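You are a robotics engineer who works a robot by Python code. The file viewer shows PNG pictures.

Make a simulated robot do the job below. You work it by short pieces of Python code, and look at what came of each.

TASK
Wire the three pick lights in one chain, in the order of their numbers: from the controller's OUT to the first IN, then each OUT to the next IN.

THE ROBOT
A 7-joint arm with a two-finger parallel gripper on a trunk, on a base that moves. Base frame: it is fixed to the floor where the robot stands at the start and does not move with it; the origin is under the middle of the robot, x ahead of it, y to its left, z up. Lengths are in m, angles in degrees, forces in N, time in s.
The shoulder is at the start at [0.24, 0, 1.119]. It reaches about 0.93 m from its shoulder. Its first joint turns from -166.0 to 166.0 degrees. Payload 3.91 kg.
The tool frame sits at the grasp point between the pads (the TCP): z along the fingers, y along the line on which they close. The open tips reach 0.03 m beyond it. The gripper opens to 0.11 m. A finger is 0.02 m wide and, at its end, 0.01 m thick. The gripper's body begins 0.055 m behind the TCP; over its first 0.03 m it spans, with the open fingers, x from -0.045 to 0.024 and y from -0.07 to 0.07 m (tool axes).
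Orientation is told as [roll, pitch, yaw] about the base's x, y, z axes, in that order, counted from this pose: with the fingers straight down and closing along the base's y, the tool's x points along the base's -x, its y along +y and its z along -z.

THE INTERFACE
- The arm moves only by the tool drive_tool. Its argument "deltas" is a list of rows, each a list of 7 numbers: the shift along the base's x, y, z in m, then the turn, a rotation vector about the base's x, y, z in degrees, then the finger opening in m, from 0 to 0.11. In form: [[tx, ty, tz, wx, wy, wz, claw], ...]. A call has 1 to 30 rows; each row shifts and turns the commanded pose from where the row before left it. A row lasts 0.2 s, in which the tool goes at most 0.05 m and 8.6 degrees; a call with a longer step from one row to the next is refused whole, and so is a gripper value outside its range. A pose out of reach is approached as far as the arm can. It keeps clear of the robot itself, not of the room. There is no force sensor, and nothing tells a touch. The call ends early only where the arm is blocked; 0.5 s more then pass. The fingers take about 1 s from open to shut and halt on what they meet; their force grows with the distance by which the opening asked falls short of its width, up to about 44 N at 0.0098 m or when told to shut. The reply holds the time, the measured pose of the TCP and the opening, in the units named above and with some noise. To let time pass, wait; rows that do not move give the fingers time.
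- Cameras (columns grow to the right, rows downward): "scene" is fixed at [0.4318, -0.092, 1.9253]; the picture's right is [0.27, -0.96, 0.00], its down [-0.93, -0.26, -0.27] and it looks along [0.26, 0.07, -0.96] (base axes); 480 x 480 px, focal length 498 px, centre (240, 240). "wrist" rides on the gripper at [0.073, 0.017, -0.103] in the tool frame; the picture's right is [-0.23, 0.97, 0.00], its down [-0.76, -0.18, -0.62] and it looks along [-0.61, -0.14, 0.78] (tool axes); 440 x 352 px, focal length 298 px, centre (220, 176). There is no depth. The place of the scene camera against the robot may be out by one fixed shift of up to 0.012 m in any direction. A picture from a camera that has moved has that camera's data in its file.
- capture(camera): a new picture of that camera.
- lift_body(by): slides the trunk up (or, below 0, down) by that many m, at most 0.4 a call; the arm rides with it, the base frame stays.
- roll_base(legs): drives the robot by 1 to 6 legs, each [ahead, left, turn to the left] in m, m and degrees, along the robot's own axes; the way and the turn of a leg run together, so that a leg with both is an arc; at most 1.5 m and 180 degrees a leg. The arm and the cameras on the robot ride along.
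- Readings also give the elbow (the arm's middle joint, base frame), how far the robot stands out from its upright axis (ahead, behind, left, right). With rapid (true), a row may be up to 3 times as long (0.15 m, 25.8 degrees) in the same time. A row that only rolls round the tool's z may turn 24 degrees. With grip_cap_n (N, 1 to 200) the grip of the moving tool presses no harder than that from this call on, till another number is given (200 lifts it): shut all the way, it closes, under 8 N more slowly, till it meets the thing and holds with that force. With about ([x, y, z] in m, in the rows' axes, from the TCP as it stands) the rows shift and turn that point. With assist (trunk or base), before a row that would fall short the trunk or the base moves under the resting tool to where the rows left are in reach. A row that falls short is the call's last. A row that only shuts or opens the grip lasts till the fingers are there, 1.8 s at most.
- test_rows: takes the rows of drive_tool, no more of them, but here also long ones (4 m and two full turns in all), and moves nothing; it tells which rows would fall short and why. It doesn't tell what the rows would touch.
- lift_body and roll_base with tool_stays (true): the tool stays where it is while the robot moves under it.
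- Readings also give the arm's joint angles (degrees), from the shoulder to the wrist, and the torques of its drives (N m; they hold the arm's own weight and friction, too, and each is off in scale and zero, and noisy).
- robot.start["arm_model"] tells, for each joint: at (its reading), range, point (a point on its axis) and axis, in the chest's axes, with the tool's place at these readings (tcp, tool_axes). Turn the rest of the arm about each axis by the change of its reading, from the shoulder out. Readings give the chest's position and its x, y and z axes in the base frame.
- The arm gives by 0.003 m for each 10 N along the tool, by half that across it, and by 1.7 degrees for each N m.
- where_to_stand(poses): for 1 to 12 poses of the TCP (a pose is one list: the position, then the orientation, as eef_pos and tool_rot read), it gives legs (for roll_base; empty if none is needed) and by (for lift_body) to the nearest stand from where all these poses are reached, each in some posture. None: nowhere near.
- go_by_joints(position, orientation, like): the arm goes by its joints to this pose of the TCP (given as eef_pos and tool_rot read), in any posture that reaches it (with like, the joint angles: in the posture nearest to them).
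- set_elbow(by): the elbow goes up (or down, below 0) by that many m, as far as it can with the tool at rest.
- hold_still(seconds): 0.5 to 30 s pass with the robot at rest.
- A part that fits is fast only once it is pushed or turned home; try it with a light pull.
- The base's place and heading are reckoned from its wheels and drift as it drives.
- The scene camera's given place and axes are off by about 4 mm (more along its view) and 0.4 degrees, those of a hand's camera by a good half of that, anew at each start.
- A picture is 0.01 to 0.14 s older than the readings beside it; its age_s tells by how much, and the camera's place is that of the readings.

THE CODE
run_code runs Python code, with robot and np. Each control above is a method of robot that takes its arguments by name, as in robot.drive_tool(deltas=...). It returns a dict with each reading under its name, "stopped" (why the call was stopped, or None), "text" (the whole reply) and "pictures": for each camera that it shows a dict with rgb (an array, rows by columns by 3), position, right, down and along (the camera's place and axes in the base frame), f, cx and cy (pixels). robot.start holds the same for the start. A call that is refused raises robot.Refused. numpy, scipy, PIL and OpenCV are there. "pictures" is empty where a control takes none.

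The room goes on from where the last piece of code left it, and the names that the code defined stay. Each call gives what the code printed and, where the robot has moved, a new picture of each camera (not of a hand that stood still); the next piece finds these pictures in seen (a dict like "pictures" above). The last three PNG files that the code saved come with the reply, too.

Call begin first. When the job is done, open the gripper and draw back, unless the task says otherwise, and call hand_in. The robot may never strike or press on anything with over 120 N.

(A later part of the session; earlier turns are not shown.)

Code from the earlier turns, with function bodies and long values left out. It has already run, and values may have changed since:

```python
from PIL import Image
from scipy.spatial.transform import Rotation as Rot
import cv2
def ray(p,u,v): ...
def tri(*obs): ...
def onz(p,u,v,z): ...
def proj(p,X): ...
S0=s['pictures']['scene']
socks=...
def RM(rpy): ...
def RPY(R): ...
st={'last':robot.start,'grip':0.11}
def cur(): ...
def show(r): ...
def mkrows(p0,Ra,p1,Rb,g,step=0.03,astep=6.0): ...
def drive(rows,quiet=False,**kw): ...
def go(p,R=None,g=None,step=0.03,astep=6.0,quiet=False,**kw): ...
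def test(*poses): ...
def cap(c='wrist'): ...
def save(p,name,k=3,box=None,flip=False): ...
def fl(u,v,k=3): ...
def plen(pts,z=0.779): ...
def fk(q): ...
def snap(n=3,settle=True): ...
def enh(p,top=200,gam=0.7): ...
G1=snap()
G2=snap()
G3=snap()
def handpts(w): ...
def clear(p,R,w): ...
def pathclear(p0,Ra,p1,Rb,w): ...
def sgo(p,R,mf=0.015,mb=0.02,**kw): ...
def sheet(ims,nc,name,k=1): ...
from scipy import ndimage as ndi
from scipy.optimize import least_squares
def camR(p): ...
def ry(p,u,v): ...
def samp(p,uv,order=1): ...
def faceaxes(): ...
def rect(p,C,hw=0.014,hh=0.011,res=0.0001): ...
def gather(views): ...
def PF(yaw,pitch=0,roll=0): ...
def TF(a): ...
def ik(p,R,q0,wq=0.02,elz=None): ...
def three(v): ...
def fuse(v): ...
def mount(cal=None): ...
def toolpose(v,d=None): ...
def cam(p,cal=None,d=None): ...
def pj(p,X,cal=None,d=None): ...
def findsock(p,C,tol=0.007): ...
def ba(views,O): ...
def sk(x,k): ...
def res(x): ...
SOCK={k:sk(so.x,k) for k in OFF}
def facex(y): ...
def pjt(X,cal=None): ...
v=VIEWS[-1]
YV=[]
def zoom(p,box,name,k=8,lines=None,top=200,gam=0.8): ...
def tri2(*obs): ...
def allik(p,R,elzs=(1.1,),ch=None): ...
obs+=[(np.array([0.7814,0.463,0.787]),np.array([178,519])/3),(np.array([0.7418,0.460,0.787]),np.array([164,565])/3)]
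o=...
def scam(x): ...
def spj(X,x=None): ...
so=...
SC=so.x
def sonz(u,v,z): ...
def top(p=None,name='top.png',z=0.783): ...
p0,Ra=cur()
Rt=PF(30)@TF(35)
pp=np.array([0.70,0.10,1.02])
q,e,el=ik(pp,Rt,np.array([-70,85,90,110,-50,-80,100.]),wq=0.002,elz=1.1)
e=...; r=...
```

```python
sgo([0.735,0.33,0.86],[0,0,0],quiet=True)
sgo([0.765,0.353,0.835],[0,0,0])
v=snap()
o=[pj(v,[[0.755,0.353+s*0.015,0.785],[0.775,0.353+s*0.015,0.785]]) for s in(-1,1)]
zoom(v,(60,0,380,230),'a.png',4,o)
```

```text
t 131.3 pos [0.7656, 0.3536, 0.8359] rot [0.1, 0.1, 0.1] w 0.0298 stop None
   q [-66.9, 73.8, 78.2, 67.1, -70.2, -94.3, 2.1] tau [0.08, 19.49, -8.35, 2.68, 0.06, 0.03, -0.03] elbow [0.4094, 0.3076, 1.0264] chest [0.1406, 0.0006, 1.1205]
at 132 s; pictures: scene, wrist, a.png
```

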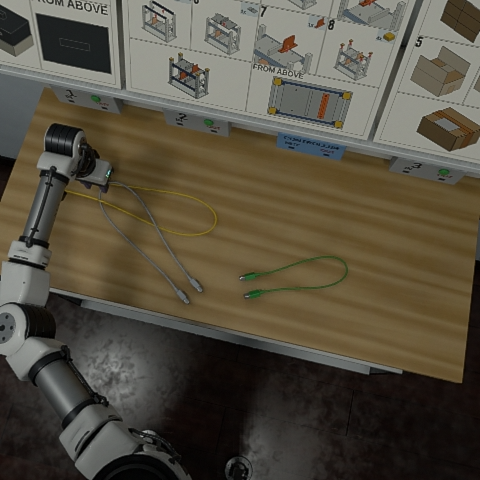

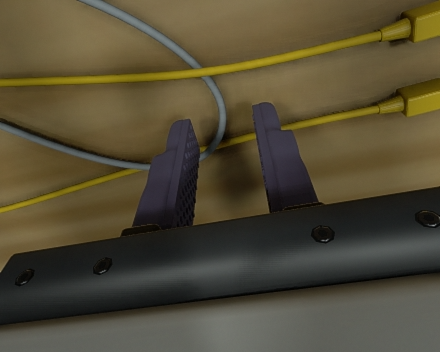

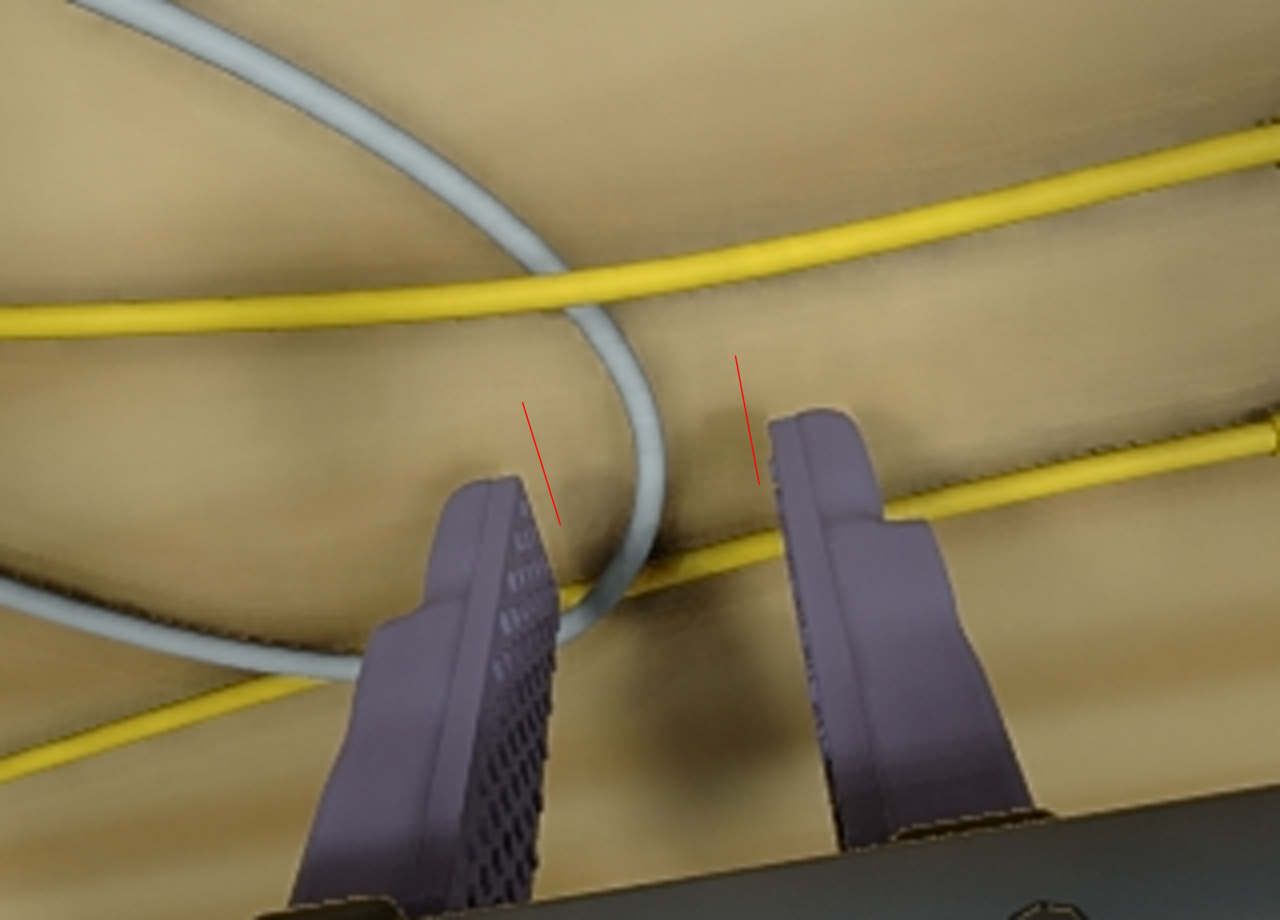

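```python
sgo([0.7655,0.3535,0.8115],[0,0,0],mf=0.0,step=0.01)
st['grip']=0.0
r=drive([[0,0,0,0,0,0,0.0]],grip_cap_n=20)
v=snap();save(enh(v),'a.png',2)
go([0.755,0.345,0.86],[0,0,0],step=0.015)
```

```text
t 132.9 pos [0.7665, 0.3531, 0.8118] rot [0.3, 0.2, -0.3] w 0.0298 stop None
   q [-66.8, 72.7, 80.3, 66.3, -70.0, -91.8, 2.7] tau [-0.15, 20.32, -8.54, 2.84, 0.05, 0.03, 0.08] elbow [0.4082, 0.305, 1.018] chest [0.1401, -0.0007, 1.1207]
t 134.6 pos [0.7664, 0.353, 0.8118] rot [0.3, 0.3, -0.3] w 0.0028 stop None
   q [-66.8, 72.7, 80.2, 66.3, -70.0, -91.8, 2.7] tau [0.07, 20.12, -8.74, 2.83, 0.03, -0.04, 0.1] elbow [0.4082, 0.305, 1.018] chest [0.1401, -0.0007, 1.1207]
t 136.5 pos [0.755, 0.3444, 0.8607] rot [-0.1, -0.1, 0.2] w 0.0037 stop None
   q [-69.3, 74.7, 77.4, 72.8, -71.6, -97.0, -0.8] tau [-0.5, 19.49, -9.07, 2.82, -0.05, -0.11, 0.04] elbow [0.3979, 0.3149, 1.0333] chest [0.1402, -0.0007, 1.1207]
at 136 s; pictures: scene, wrist, a.png
```

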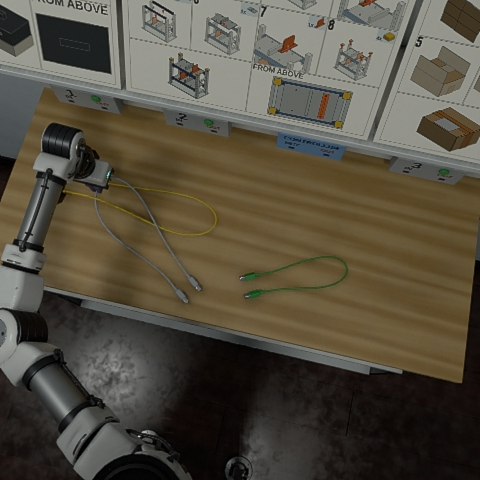

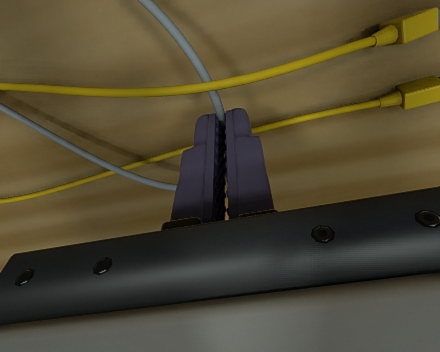

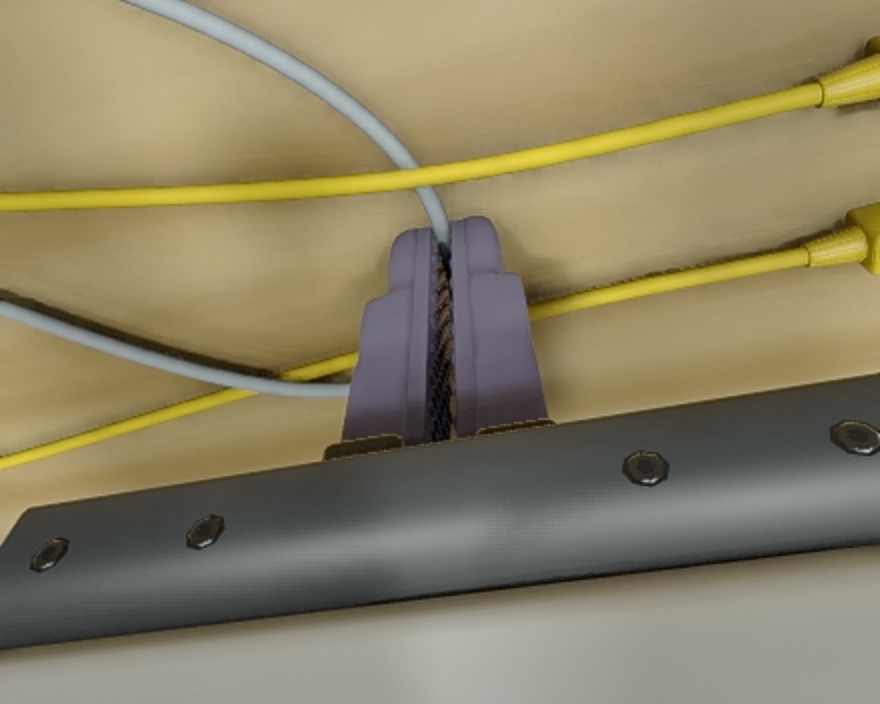

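```python
sgo([0.725,0.33,0.90],[15,-15,0],step=0.015,astep=3,quiet=True)
v1=snap(1)
sgo([0.71,0.33,0.98],[30,-28,0],step=0.015,astep=3)
v=snap(1);sheet([enh(v1),enh(v)],2,'a.png',2)
save(cap('scene'),'b.png',4,box=(0,110,300,340))
```

```text
t 140.8 pos [0.7092, 0.3291, 0.9811] rot [30.4, -28.2, -0.2] w 0.0037 stop None
   q [-86.4, 78.6, 79.6, 114.8, -44.3, -92.9, -28.2] tau [-0.34, 14.64, -9.81, 1.8, 0.74, 0.17, 0.02] elbow [0.2992, 0.3525, 1.0537] chest [0.1403, 0.0007, 1.1174]
at 141 s; pictures: scene, wrist, a.png, b.png
```

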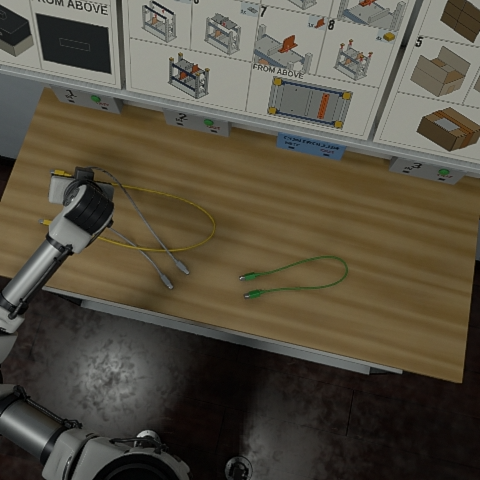

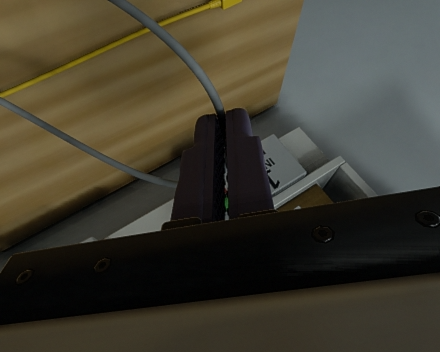

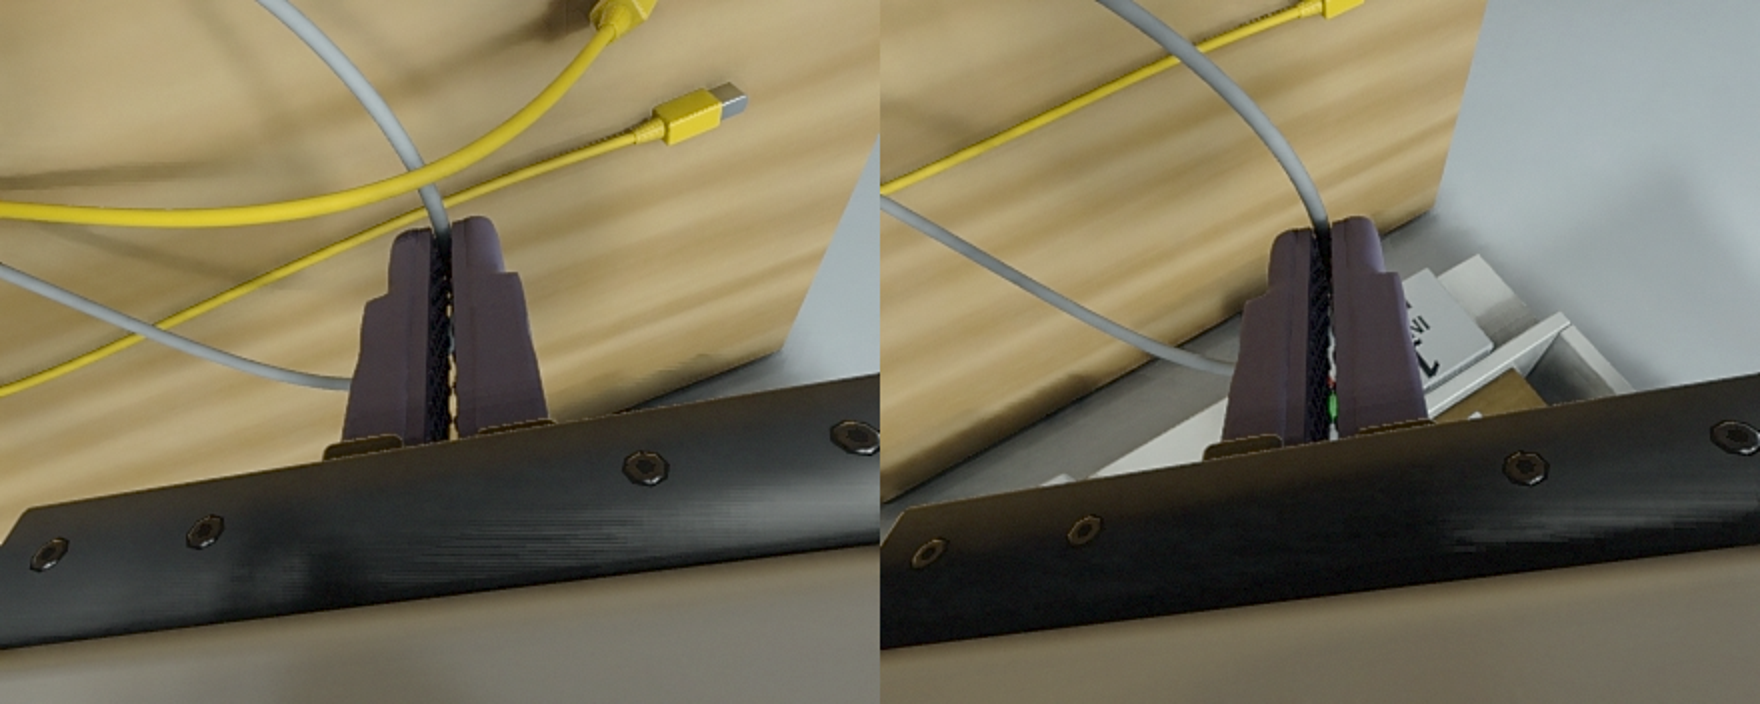

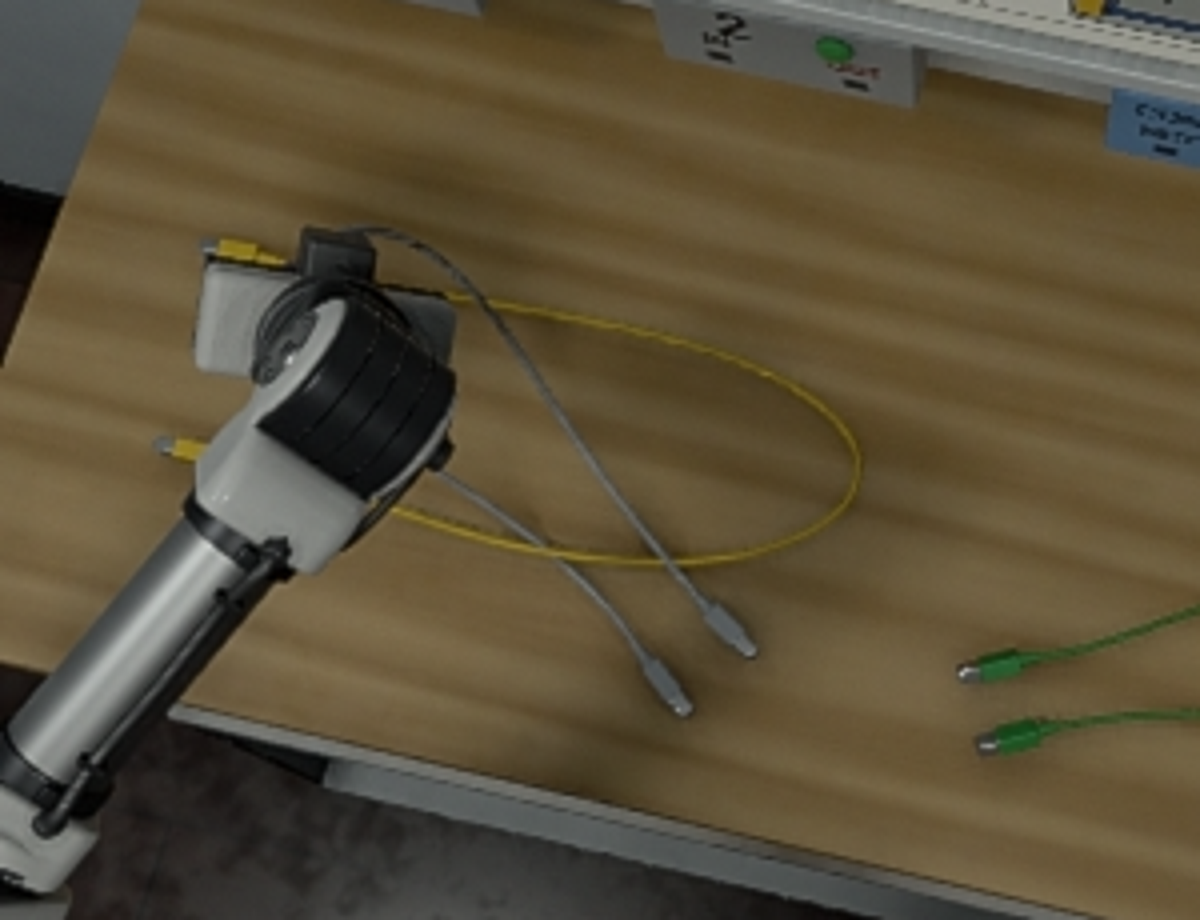

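```python
sgo([0.71,0.32,1.08],[45,-20,0],step=0.015,astep=3,quiet=True)
a=cap('scene')
sgo([0.71,0.30,1.19],[55,-15,0],step=0.015,astep=3)
robot.hold_still(seconds=1)
sheet([a['rgb'][110:340,0:300],cap('scene')['rgb'][110:340,0:300]],2,'b.png',3)
```

```text
t 145.4 pos [0.7114, 0.2987, 1.191] rot [54.8, -15.3, -0.1] w 0.0038 stop None
   q [-73.8, 112.8, 79.8, 105.3, -59.7, -111.5, -29.4] tau [-0.38, 15.85, -9.28, -2.36, 0.85, -0.21, 0.07] elbow [0.3654, 0.3089, 1.2692] chest [0.1405, 0.0002, 1.1244]
at 146 s; pictures: scene, wrist, b.png
```

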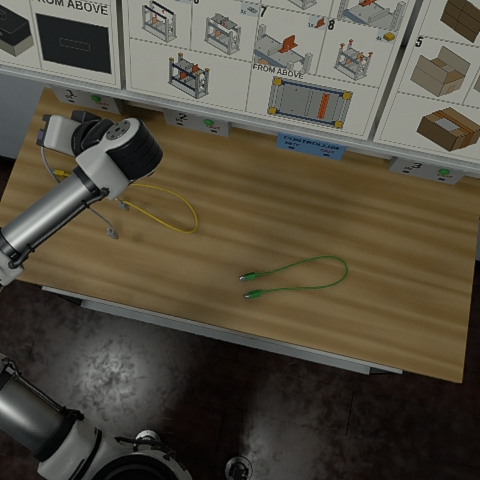

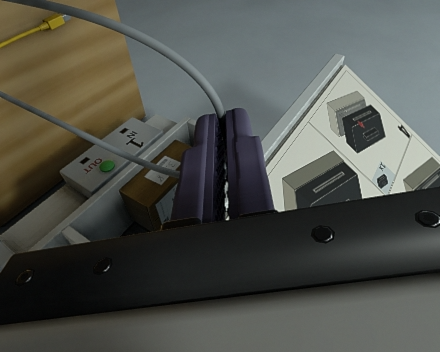

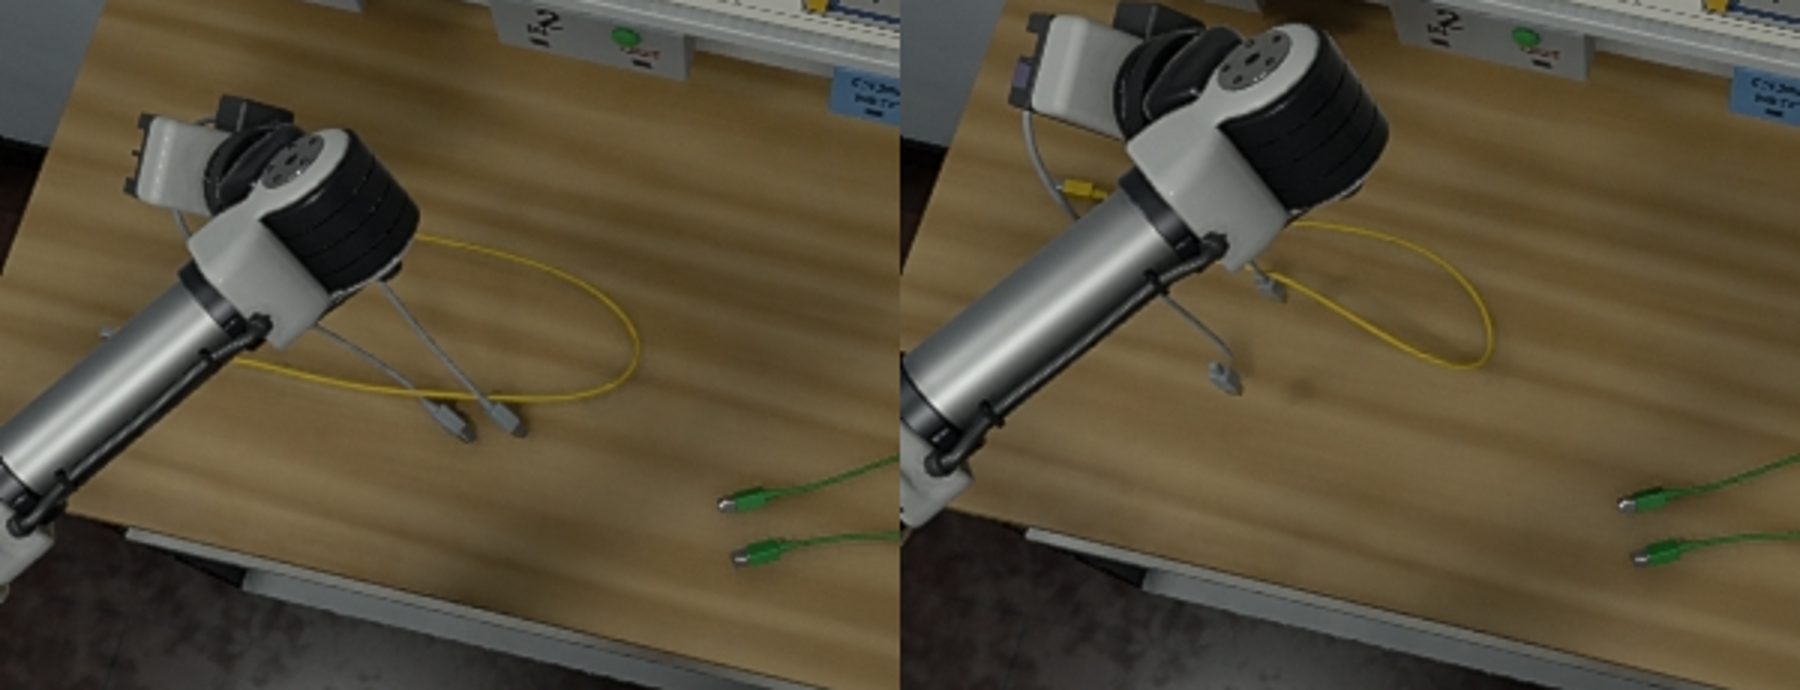

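```python
sgo([0.70,0.28,1.24],[55,-20,-10],step=0.015,astep=3,quiet=True)
robot.hold_still(seconds=1);a=cap('scene')
sgo([0.69,0.15,1.23],[45,-25,-20],step=0.015,astep=3)
robot.hold_still(seconds=1)
sheet([a['rgb'][110:340,0:300],cap('scene')['rgb'][110:340,0:300]],2,'b.png',3)
```

```text
t 154.3 pos [0.6934, 0.1491, 1.2289] rot [44.8, -25.0, -19.8] w 0.0038 stop None
   q [-72.9, 111.4, 61.6, 119.9, -71.8, -107.6, -32.8] tau [-0.68, 12.3, -8.56, -3.15, 0.78, -0.01, 0.09] elbow [0.3687, 0.3035, 1.2708] chest [0.1407, -0.0001, 1.1231]
at 155 s; pictures: scene, wrist, b.png
```

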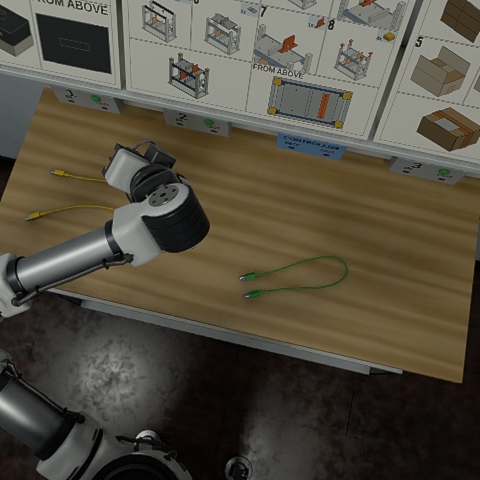

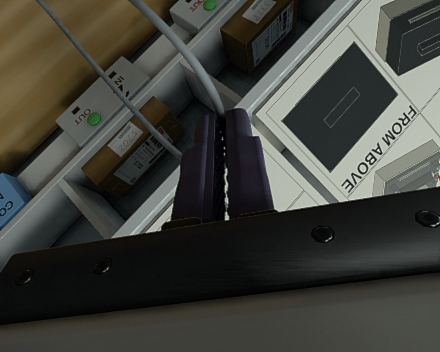

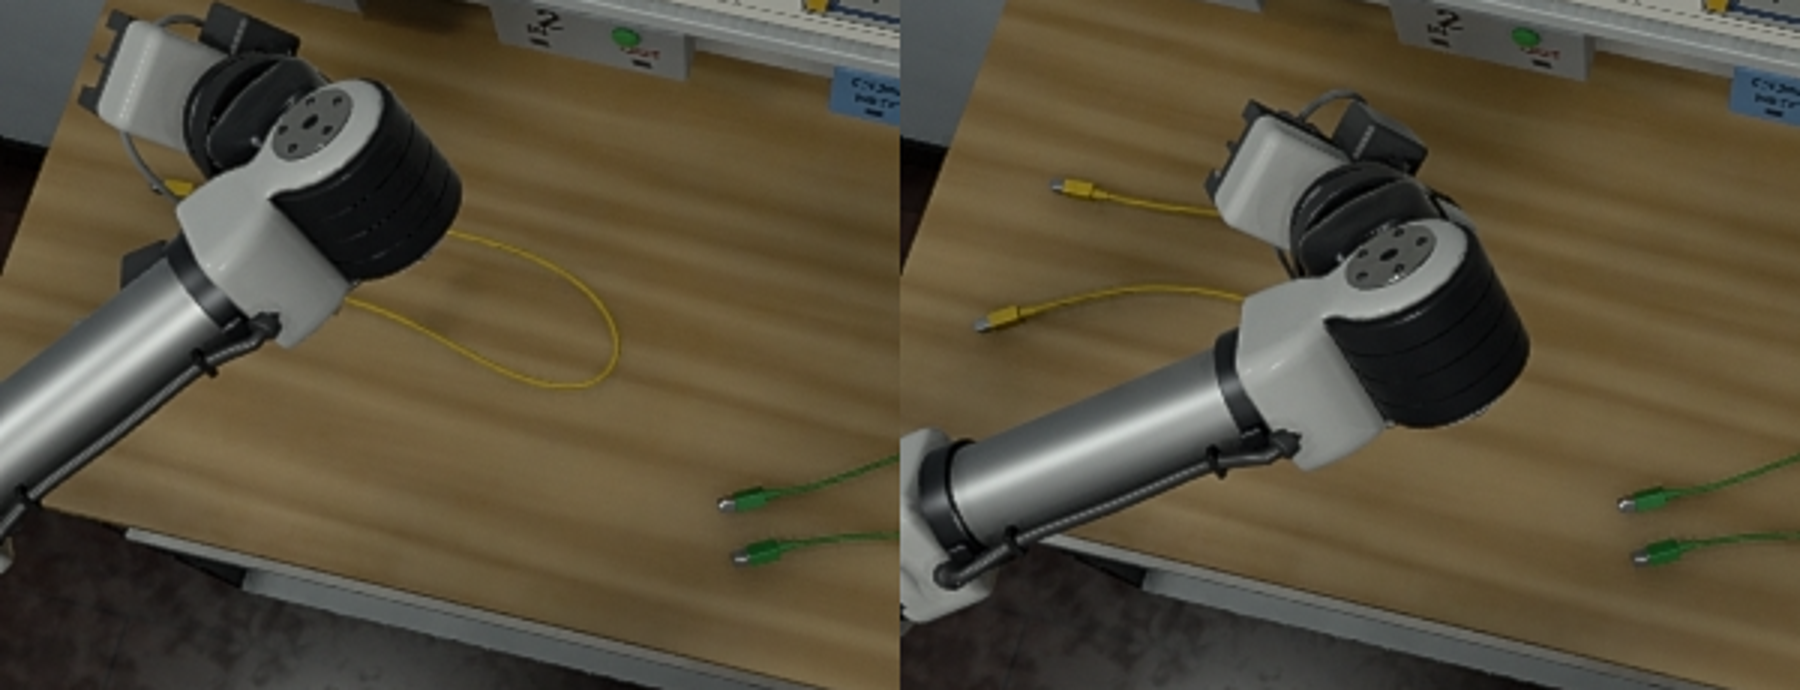

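```python
for R in([35,-20,0],[25,-25,0],[20,-30,0]):
    test(([0.62,0.17,1.18],R))
for z in(0.80,0.83,0.86):print(sonz(111,234,z),sonz(123,205,z))
```

```text
every row is in reach
every row is in reach
every row is in reach
[0.6655 0.2875 0.8   ] [0.7409 0.2836 0.8   ]
[0.6591 0.2775 0.83  ] [0.7325 0.2737 0.83  ]
[0.6528 0.2676 0.86  ] [0.7242 0.2639 0.86  ]
at 158 s; pictures: scene, wrist
```

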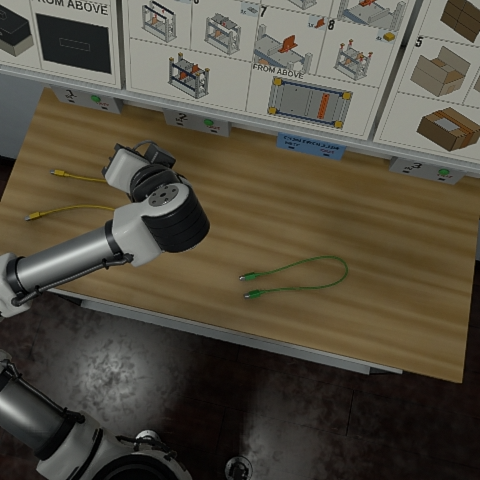

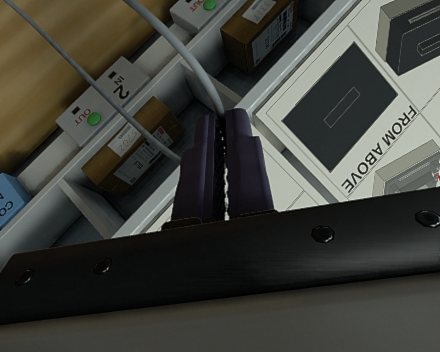

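```python
sgo([0.62,0.15,1.19],[30,-20,0],step=0.012,astep=3,quiet=True)
robot.hold_still(seconds=2);a=cap('scene')
sgo([0.62,0.19,1.12],[30,-20,0],step=0.012,astep=3,quiet=True)
sgo([0.615,0.28,1.03],[25,-15,5],step=0.015,astep=3)
sheet([a['rgb'][130:360,0:300],cap('scene')['rgb'][130:360,0:300]],2,'b.png',3)
```

```text
t 165.9 pos [0.6142, 0.2788, 1.0283] rot [25.3, -15.5, 4.8] w 0.0034 stop None
   q [-93.9, 101.8, 81.0, 125.5, -75.7, -94.3, -39.6] tau [-0.05, 13.49, -8.85, -1.52, 0.47, -0.06, 0.05] elbow [0.2532, 0.3517, 1.1975] chest [0.1393, 0.0002, 1.1166]
at 166 s; pictures: scene, wrist, b.png
```

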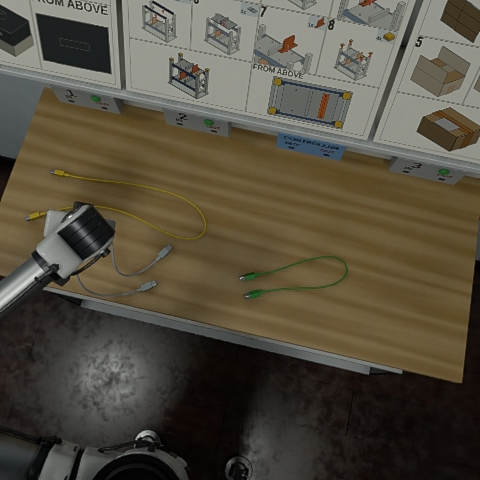

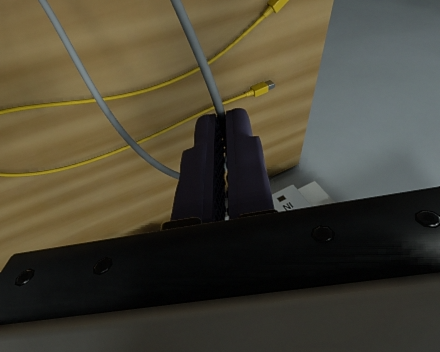

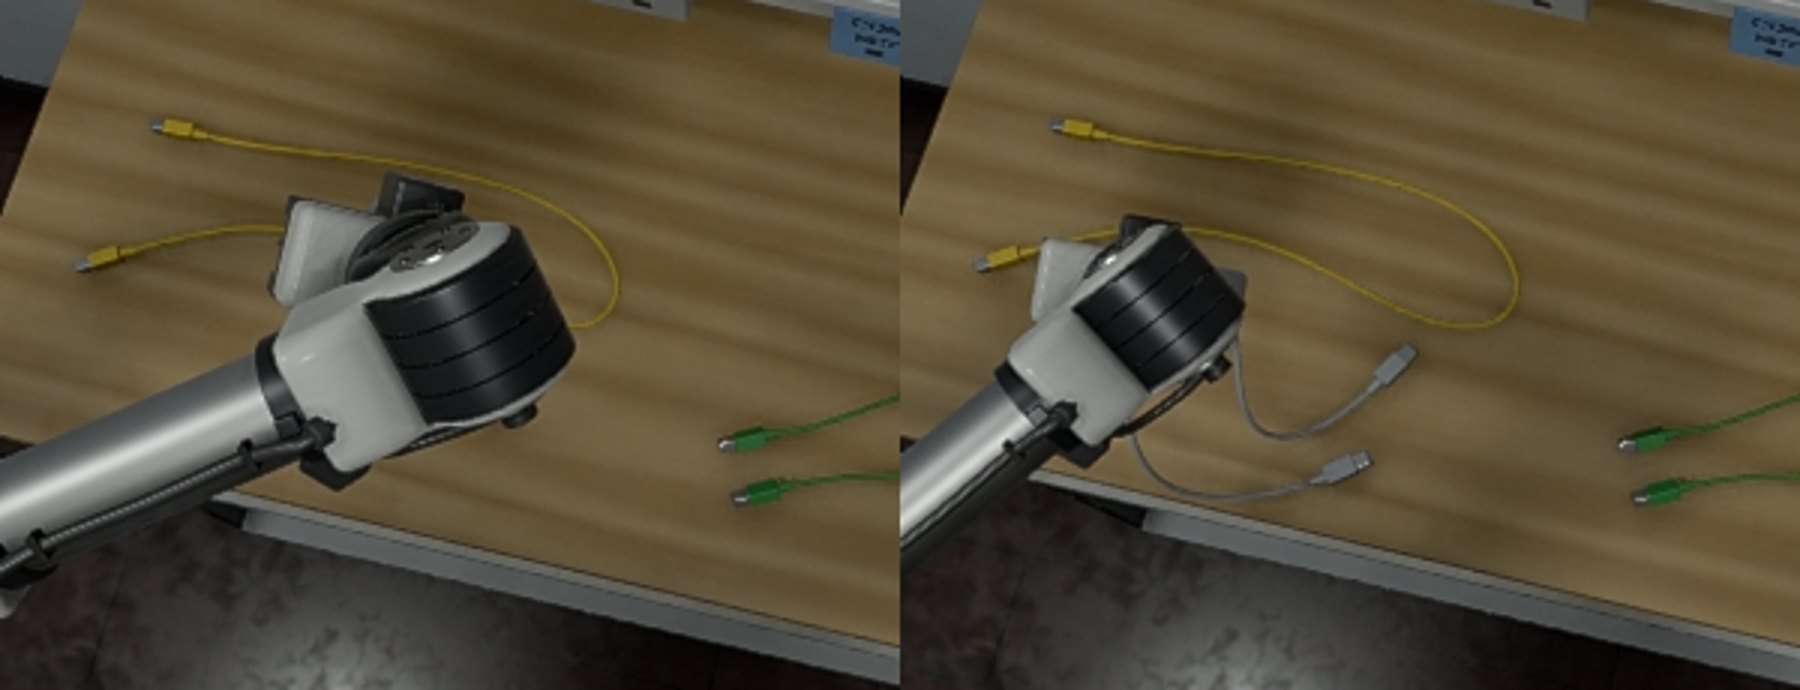

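```python
sgo([0.60,0.39,0.93],[15,-8,5],step=0.015,astep=3,quiet=True)
sgo([0.59,0.455,0.85],[5,0,8],step=0.015,astep=3,quiet=True)
sgo([0.588,0.465,0.816],[0,0,8],mf=0.003,step=0.01,astep=3)
v=snap(1);save(enh(v),'a.png',2)
st['grip']=0.025;drive([[0,0,0,0,0,0,0.025]],quiet=True)
sgo([0.588,0.465,0.88],[0,0,8],mf=0.003,quiet=True)
sgo([0.50,0.50,0.98],[0,0,8])
top()
```

```text
t 172.1 pos [0.5869, 0.464, 0.8152] rot [0.0, 0.1, 8.0] w 0.0034 stop None
   q [-94.9, 82.1, 95.6, 82.3, -82.7, -83.5, 3.8] tau [0.59, 18.15, -9.75, 1.03, -0.05, -0.1, 0.09] elbow [0.2443, 0.356, 1.0637] chest [0.1394, -0.0003, 1.1178]
t 175.9 pos [0.4987, 0.4999, 0.9816] rot [0.0, 0.0, 8.0] w 0.0244 stop None
   q [-106.8, 91.6, 83.9, 88.5, -91.3, -96.1, 10.2] tau [0.31, 17.37, -9.21, 0.15, -0.01, -0.05, 0.14] elbow [0.1687, 0.3553, 1.1466] chest [0.1402, 0.0001, 1.1334]
at 176 s; pictures: scene, wrist, a.png, top.png
```

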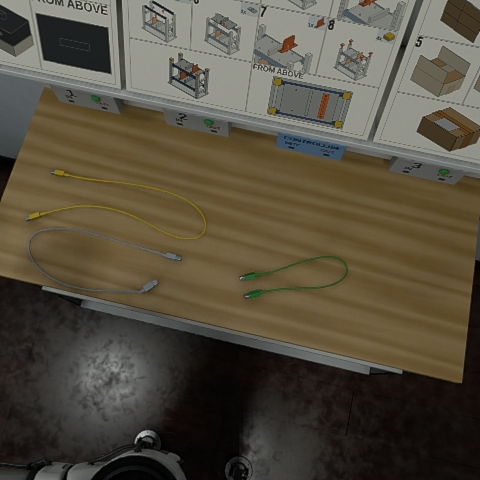

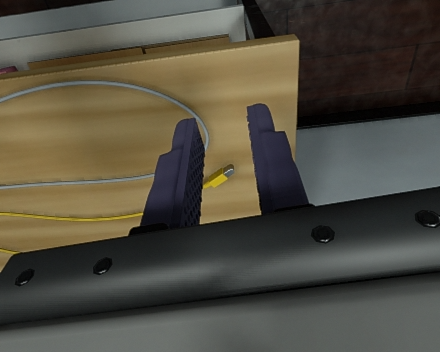

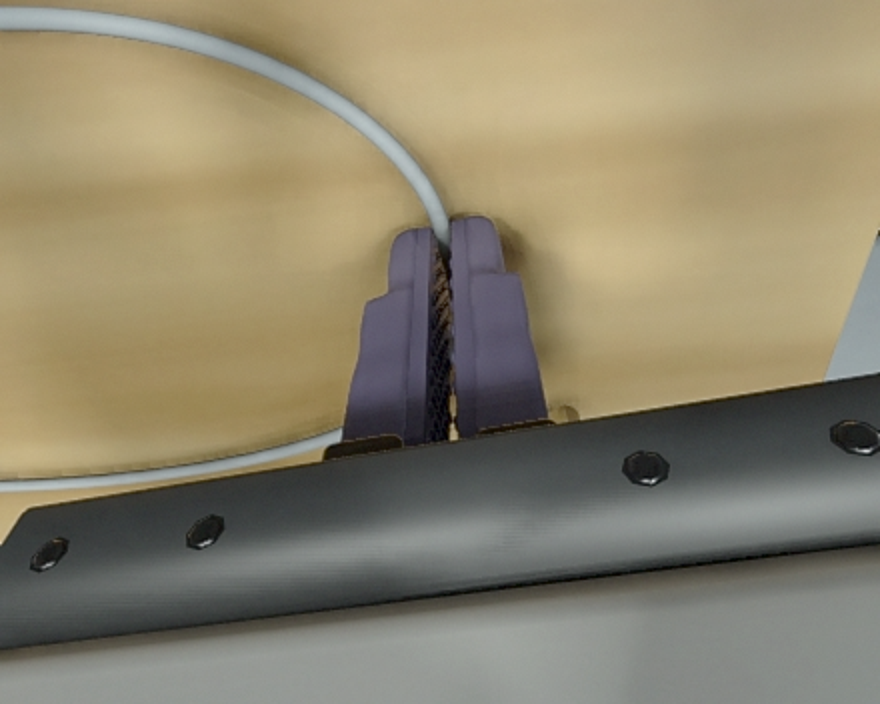

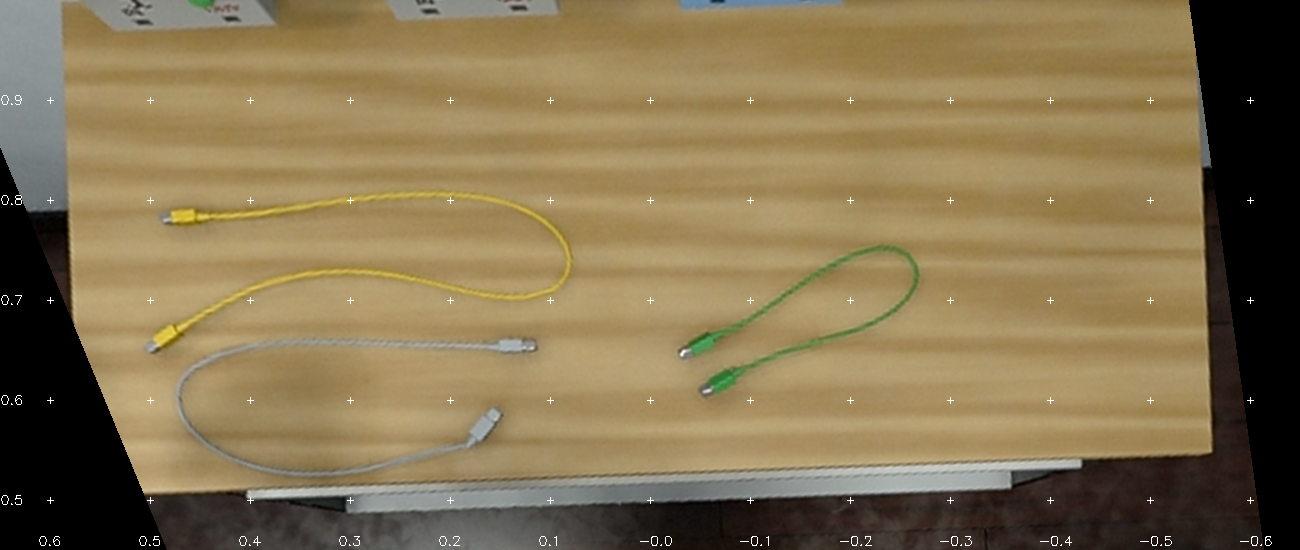

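```python
from scipy.spatial import ConvexHull
DIM=np.array([0.024,0.00725,0.0055,0.014,0.006,0.004,0.0025,0.011,0.0045,0.0028,0.001])
def parts(D):
    Lb,wb,tb,Ln,wn,tn,ch,Lc,r0,r1,rr=D
    dirs=np.array([d for d in np.array(np.meshgrid([0,.5,1],[0,.5,1],[0,.5,1])).T.reshape(-1,3) if d.max()==1]);dirs/=np.linalg.norm(dirs,axis=1)[:,None]
    B=[np.array([-Lb/2,0,0])+s*(np.array([Lb/2,wb,tb])-rr)+s*d*rr for s in np.array(np.meshgrid([-1,1],[-1,1],[-1,1])).T.reshape(-1,3) for d in dirs]
    N=[[x,s*wn,t] for s in(-1,1) for x,t in[(0,-tn),(Ln-ch,-tn),(Ln,-tn+ch),(Ln,tn-ch),(Ln-ch,tn),(0,tn)]]
    a=np.linspace(0,2*np.pi,16,endpoint=False)
    Cn=[[x,r*np.cos(t),r*np.sin(t)] for x,r in[(-Lb,r0),(-Lb-Lc,r1)] for t in a]
    return [np.array(B),np.array(N),np.array(Cn)]
def blocked(eq,o,X,eps=0.0004):
    d=o-X;L=np.linalg.norm(d,axis=1);d=d/L[:,None]
    num=-(X@eq[:,:3].T+eq[:,3]+0.00003);den=d@eq[:,:3].T
    with np.errstate(divide='ignore',invalid='ignore'): t=num/den
    tmin=np.where(den<0,t,-np.inf).max(1);tmax=np.where(den>0,t,np.inf).min(1)
    return (tmax>np.maximum(tmin,eps))&(tmin<L)
def p2(o,R,X):
    q=(X-o)@R;return np.stack([220+298.3*q[...,0]/q[...,2],176+298.3*q[...,1]/q[...,2]],-1)
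def fingerboxes(w,m=0.0008):
    out=[]
    for sy in(-1,1):
        out.append(np.array([[x,sy*y,z] for x in(-.01-m,.01+m) for y in(w/2-0.0003,w/2+0.012) for z in(-0.06,0.029+m)]))
    out.append(np.array([[x,y,z] for x in(-.045,.021) for y in(-.08,.08) for z in(-0.1,-0.048)]))
    return out
def samples(o,R,D,occ=(),step=1.2):
    # camera (o,R) in plug frame; returns (part,i,j,t) samples, 2D normals
    Ps=parts(D);eqs=[ConvexHull(P).equations for P in Ps]+[ConvexHull(P).equations for P in occ]
    out=[];off=np.cumsum([0]+[len(P) for P in Ps]);V=np.vstack(Ps);U=p2(o,R,V)
    for k,P in enumerate(Ps):
        h=ConvexHull(U[off[k]:off[k+1]]).vertices+off[k]
        E={tuple(sorted((h[i],h[(i+1)%len(h)]))):1. for i in range(len(h))}
        if k==1:
            for s in(0,6):
                for i in range(5): E.setdefault((off[1]+s+i,off[1]+s+i+1),0.6)
            for i in range(1,5): E.setdefault((off[1]+i,off[1]+6+i),0.4)
        for (i,j),w in E.items():
            e=U[j]-U[i];L=np.linalg.norm(e)
            if L<2.5: continue
            n=max(1,int((L-1.5)/step));t=(0.75+(np.arange(n)+.5)/n*(L-1.5))/L
            X=V[i]+t[:,None]*(V[j]-V[i]);ok=np.ones(n,bool)
            for m,eq in enumerate(eqs): ok&=~blocked(eq,o,X)
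            if k!=0: ok&=~((np.abs(X[:,0]-(0 if k==1 else -D[0]))<1e-6))
            for tt in t[ok]: out.append((i,j,tt,-e[1]/L,e[0]/L,w*(0.6 if k==2 else 1),k))
    return np.array(out)
def edgefind(v,uv,nr,rng):
    s=np.arange(-rng-0.5,rng+0.51,0.1);tg=np.c_[nr[:,1],-nr[:,0]]
    if 'sq' not in v: v['sq']={'av':np.sqrt(v['av']+10)*10}
    pr=sum(samp(v['sq'],uv[:,None,:]+s[None,:,None]*nr[:,None,:]+a*tg[:,None,:]) for a in(-1,0,1))/3
    g=np.linalg.norm(pr[:,10:]-pr[:,:-10],axis=2);sc=s[5:-5]
    g=ndi.gaussian_filter1d(g,3,axis=1,mode='nearest')
    i=np.argmax(g*np.exp(-0.5*(sc/(rng*1.2))**2),1)
    for it in range(8):
        ar=np.arange(len(i));up=np.minimum(i+1,len(sc)-1);dn=np.maximum(i-1,0)
        i=np.where(g[ar,up]>g[ar,i],up,np.where(g[ar,dn]>g[ar,i],dn,i))
    m=g[np.arange(len(i)),i];m=np.where((i==0)|(i==len(sc)-1),0,m)
    return sc[i],m
def viewcam(v,frame,d=None):
    if frame=='tool': return mount()
    return cam(v,None,d)
def occl(v,frame,P,Rp):
    bx=fingerboxes(v['w'])
    if frame!='tool':
        tp,tR=toolpose(v);bx=[b@tR.T+tp for b in bx]
    return [(b-P)@Rp for b in bx]
def fitplugs(views,poses,frame='base',fitdim=False,rngs=(4,3,2,1.5,1.2),prior=None,verbose=True,use=None,perview=True):
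    global DIM
    poses=[(np.array(P),np.array(R)) for P,R in poses];npl=len(poses);nv=len(views)
    x=np.zeros(6*npl+6*nv+len(DIM));D0=DIM.copy()
    act=np.r_[np.ones(6*npl,bool),np.full(6*nv,frame=='base' and nv>1 and perview),np.full(len(DIM),fitdim)]
    def unp(x):
        return [(P+x[6*i:6*i+3],Rot.from_rotvec(x[6*i+3:6*i+6]).as_matrix()@R) for i,(P,R) in enumerate(poses)],x[6*npl:6*npl+6*nv].reshape(-1,6),D0+x[6*npl+6*nv:]
    for rng in rngs:
        ps,ds,D=unp(x);M=[];V=np.vstack(parts(D))
        for a,v in enumerate(views):
            o,R=viewcam(v,frame,ds[a])
            for b,(P,Rp) in enumerate(ps):
                if use and (a,b) not in use: continue
                ol,Rl=Rp.T@(o-P),Rp.T@R;S=samples(ol,Rl,D,occl(v,frame,P,Rp))
                if len(S)==0: continue
                i,j,t=S[:,0].astype(int),S[:,1].astype(int),S[:,2:3];uv=p2(ol,Rl,V[i]+t*(V[j]-V[i]));nr=S[:,3:5]
                s,m=edgefind(v,uv,nr,rng);w=S[:,5]*np.clip(m/25,0,1)*((uv>3).all(1)&(uv[:,0]<437))
                M.append((a,b,i,j,t,nr,(uv*nr).sum(1)+s,w))
        def res(y):
            xx=x.copy();xx[act]=y;ps,ds,D=unp(xx);V=np.vstack(parts(D)) if fitdim else V0;r=[]
            cs=[viewcam(v,frame,ds[a]) for a,v in enumerate(views)]
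            for a,b,i,j,t,nr,c,w in M:
                P,Rp=ps[b];e=(p2(*cs[a],(V[i]+t*(V[j]-V[i]))@Rp.T+P)*nr).sum(1)-c
                sg=max(0.25,rng/5);e=e/sg;r.append(w*0.5*np.sign(e)*np.sqrt(np.log1p(e*e)))
            r.append((ds/np.array([.0004]*3+[.0007]*3)).ravel());r.append((D-D0)/0.001)
            r.append(xx[:6*npl]/np.tile([.02]*3+[.5]*3,npl))
            if prior: r.append(prior(ps))
            return np.concatenate(r)
        V0=V;so=least_squares(res,x[act],x_scale=np.where(np.arange(len(x))%6<3,0.001,0.01)[act] if not fitdim else 0.001,max_nfev=10);x[act]=so.x
    ps,ds,D=unp(x)
    if fitdim: DIM=D;print('dim',D*1000)
    if frame=='base' and nv>1 and perview:
        for v,d in zip(views,ds): v['d']=d.copy()
    sd=np.sqrt(np.diag(np.linalg.inv(so.jac.T@so.jac)))
    if verbose:
        for b,(P,R) in enumerate(ps): print('P',P*1000,'rpy',Rot.from_matrix(R).as_euler('xyz',degrees=True).round(1),'sd',(sd[6*b:6*b+3]*1000).round(2),np.degrees(sd[6*b+3:6*b+6]).round(2))
        print('cost',round(2*so.cost,1),'n',round(sum((m[-1]**2).sum() for m in M)*.25,1))
    return ps
def overlay(v,poses,frame='base',k=6,half=55,extra=None,ctr=None):
    o,R=viewcam(v,frame);V=np.vstack(parts(DIM));pts=[]
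    for P,Rp in poses:
        ol,Rl=Rp.T@(o-P),Rp.T@R;S=samples(ol,Rl,DIM,occl(v,frame,P,Rp),step=1.5)
        i,j,t=S[:,0].astype(int),S[:,1].astype(int),S[:,2:3];pts.append(p2(ol,Rl,V[i]+t*(V[j]-V[i])))
    pts=np.vstack(pts);c=(pts.min(0)+pts.max(0))/2 if ctr is None else ctr
    x0=int(np.clip(c[0]-half,0,440-2*half));y0=int(np.clip(c[1]-half,0,352-2*half))
    im=zoom(v,(x0,y0,x0+2*half,y0+2*half),None,k,extra)
    for u in pts: cv2.circle(im,tuple(int(a) for a in((u-[x0,y0])*k-0.5)*16),20,(255,0,255),-1,cv2.LINE_AA,4)
    return im
ps=[(np.array([0.7806,0.4747,0.7868]),PF(94,0,90)),(np.array([0.7405,0.4719,0.7868]),PF(94,0,90))]
ps=fitplugs(YV,ps);ps=fitplugs(YV,ps,fitdim=True,rngs=(2,1.5,1.2))
sheet([overlay(v,[p],k=5) for p in ps for v in YV],3,'a.png')
```

```text
P [780.8306 474.4441 788.6322] rpy [88.8  0.6 93.7] sd [0.24 0.25 0.62] [0.86 0.47 0.15]
P [740.3878 471.2866 785.6932] rpy [87.6  7.2 95.9] sd [0.28 0.24 0.57] [0.74 0.44 0.27]
cost 79.6 n 109.5
dim [23.978   7.2236  5.6865 12.8619  5.2799  3.8926  2.1768 11.0401  4.5306  3.095   0.7919]
P [780.5393 475.0001 786.9915] rpy [89.4 -1.2 93.8] sd [0.24 0.25 0.92] [0.68 0.43 0.12]
P [740.5025 472.0755 786.2792] rpy [89.5 -0.2 93.7] sd [0.36 0.25 0.9 ] [0.69 0.55 0.22]
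cost 65.0 n 126.3
at 176 s; pictures: a.png
```

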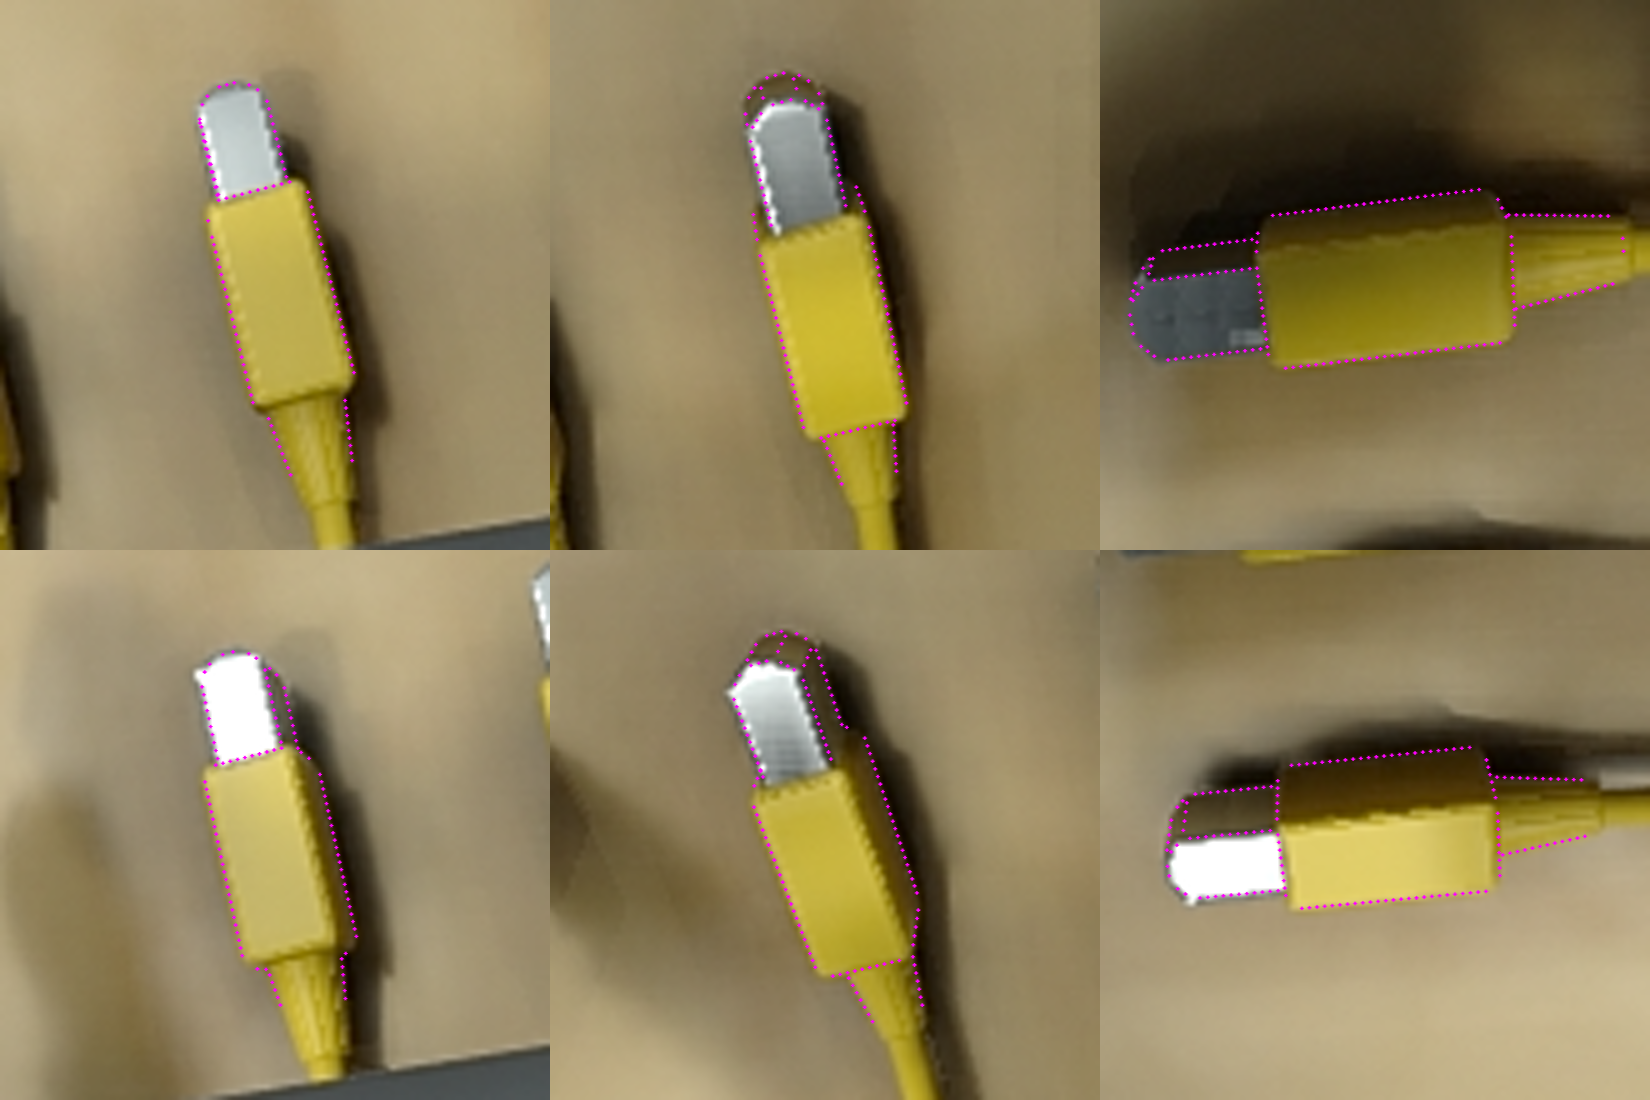

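```python
def initpose(F,Rr,roll,corner):
    e=(F-Rr);e/=np.linalg.norm(e);R=PF(np.degrees(np.arctan2(e[1],e[0])),-np.degrees(np.arcsin(e[2])),roll)
    return F-R@np.array([-0.0005,corner[0]*0.007,corner[1]*0.0053]),R
f=lambda a,b:tri2((G1,140+a[0]/9,12+a[1]/9),(G2,150+b[0]/10,90+b[1]/10))
F1,R1,F2,R2=f((435,375),(245,737)),f((155,685),(447,925)),f((1005,985),(968,473)),f((712,1200),(1112,705));print(F1,R1,F2,R2)
print(f((592,462),(400,555)),f((355,232),(160,678)),f((1068,975),(1088,272)),f((910,828),(820,440)))
```

```text
(array([ 0.6106, -0.0625,  0.7976]), [0.18, 0.18]) (array([ 0.622 , -0.0815,  0.7977]), [0.12, 0.12]) (array([ 0.6498, -0.0406,  0.7985]), [0.05, 0.05]) (array([ 0.6605, -0.0603,  0.798 ]), [0.19, 0.19])
(array([ 0.6195, -0.0572,  0.7884]), [0.35, 0.35]) (array([ 0.6051, -0.0656,  0.7904]), [0.3, 0.3]) (array([ 0.6568, -0.0369,  0.787 ]), [0.45, 0.45]) (array([ 0.6426, -0.0444,  0.792 ]), [0.4, 0.4])
at 176 s; pictures: none, as the robot has not moved
```

```python
DIM[4]=0.0058
gp=[initpose(F1[0],R1[0],43,(1,1)),initpose(F2[0],R2[0],54,(1,1))]
gp=fitplugs([G1,G2,G3],gp,use={(0,0),(0,1),(1,0),(1,1),(2,1)})
gp=fitplugs([G1,G2,G3],gp,fitdim=True,rngs=(2,1.5,1.2),use={(0,0),(0,1),(1,0),(1,1),(2,1)})
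sheet([overlay(v,[p],k=5) for p in gp for v in (G1,G2)]+[overlay(G3,[gp[1]],k=5)],3,'a.png')
allp=fitplugs([G1,G2,G3]+YV,gp+ps,fitdim=True,rngs=(1.5,1.2,1.2),use={(0,0),(0,1),(1,0),(1,1),(2,1)}|{(a,b) for a in(3,4,5) for b in(2,3)})
```

```text
P [612.1437 -61.2077 788.5859] rpy [ 40.5  -0.6 119.4] sd [0.29 0.37 0.47] [0.55 0.64 0.22]
P [649.8447 -40.601  789.1877] rpy [ 57.9  -0.6 118.4] sd [0.32 0.36 0.46] [0.64 0.52 0.25]
cost 43.1 n 55.9
dim [23.3673  7.0182  5.5879 13.0073  5.659   4.1705  2.5317 11.0334  4.42    3.0301  0.663 ]
P [612.1363 -61.08   789.1334] rpy [ 40.2   0.7 119.7] sd [0.33 0.52 0.68] [0.6  0.64 0.22]
P [649.6087 -40.0986 790.2352] rpy [ 58.6  -0.5 118.1] sd [0.39 0.48 0.67] [0.98 1.16 0.22]
cost 34.2 n 58.7
Traceback (most recent call last):
  File "code40", line 6, in <module>
    sheet([overlay(v,[p],k=5) for p in gp for v in (G1,G2)]+[overlay(G3,[gp[1]],k=5)],3,'a.png')
                                                             ~~~~~~~^^^^^^^^^^^^^^^^
  File "code38", line 108, in overlay
    i,j,t=S[:,0].astype(int),S[:,1].astype(int),S[:,2:3];pts.append(p2(ol,Rl,V[i]+t*(V[j]-V[i])))
          ~^^^^^
IndexError: too many indices for array: array is 1-dimensional, but 2 were indexed
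at 176 s; pictures: none, as the robot has not moved
```

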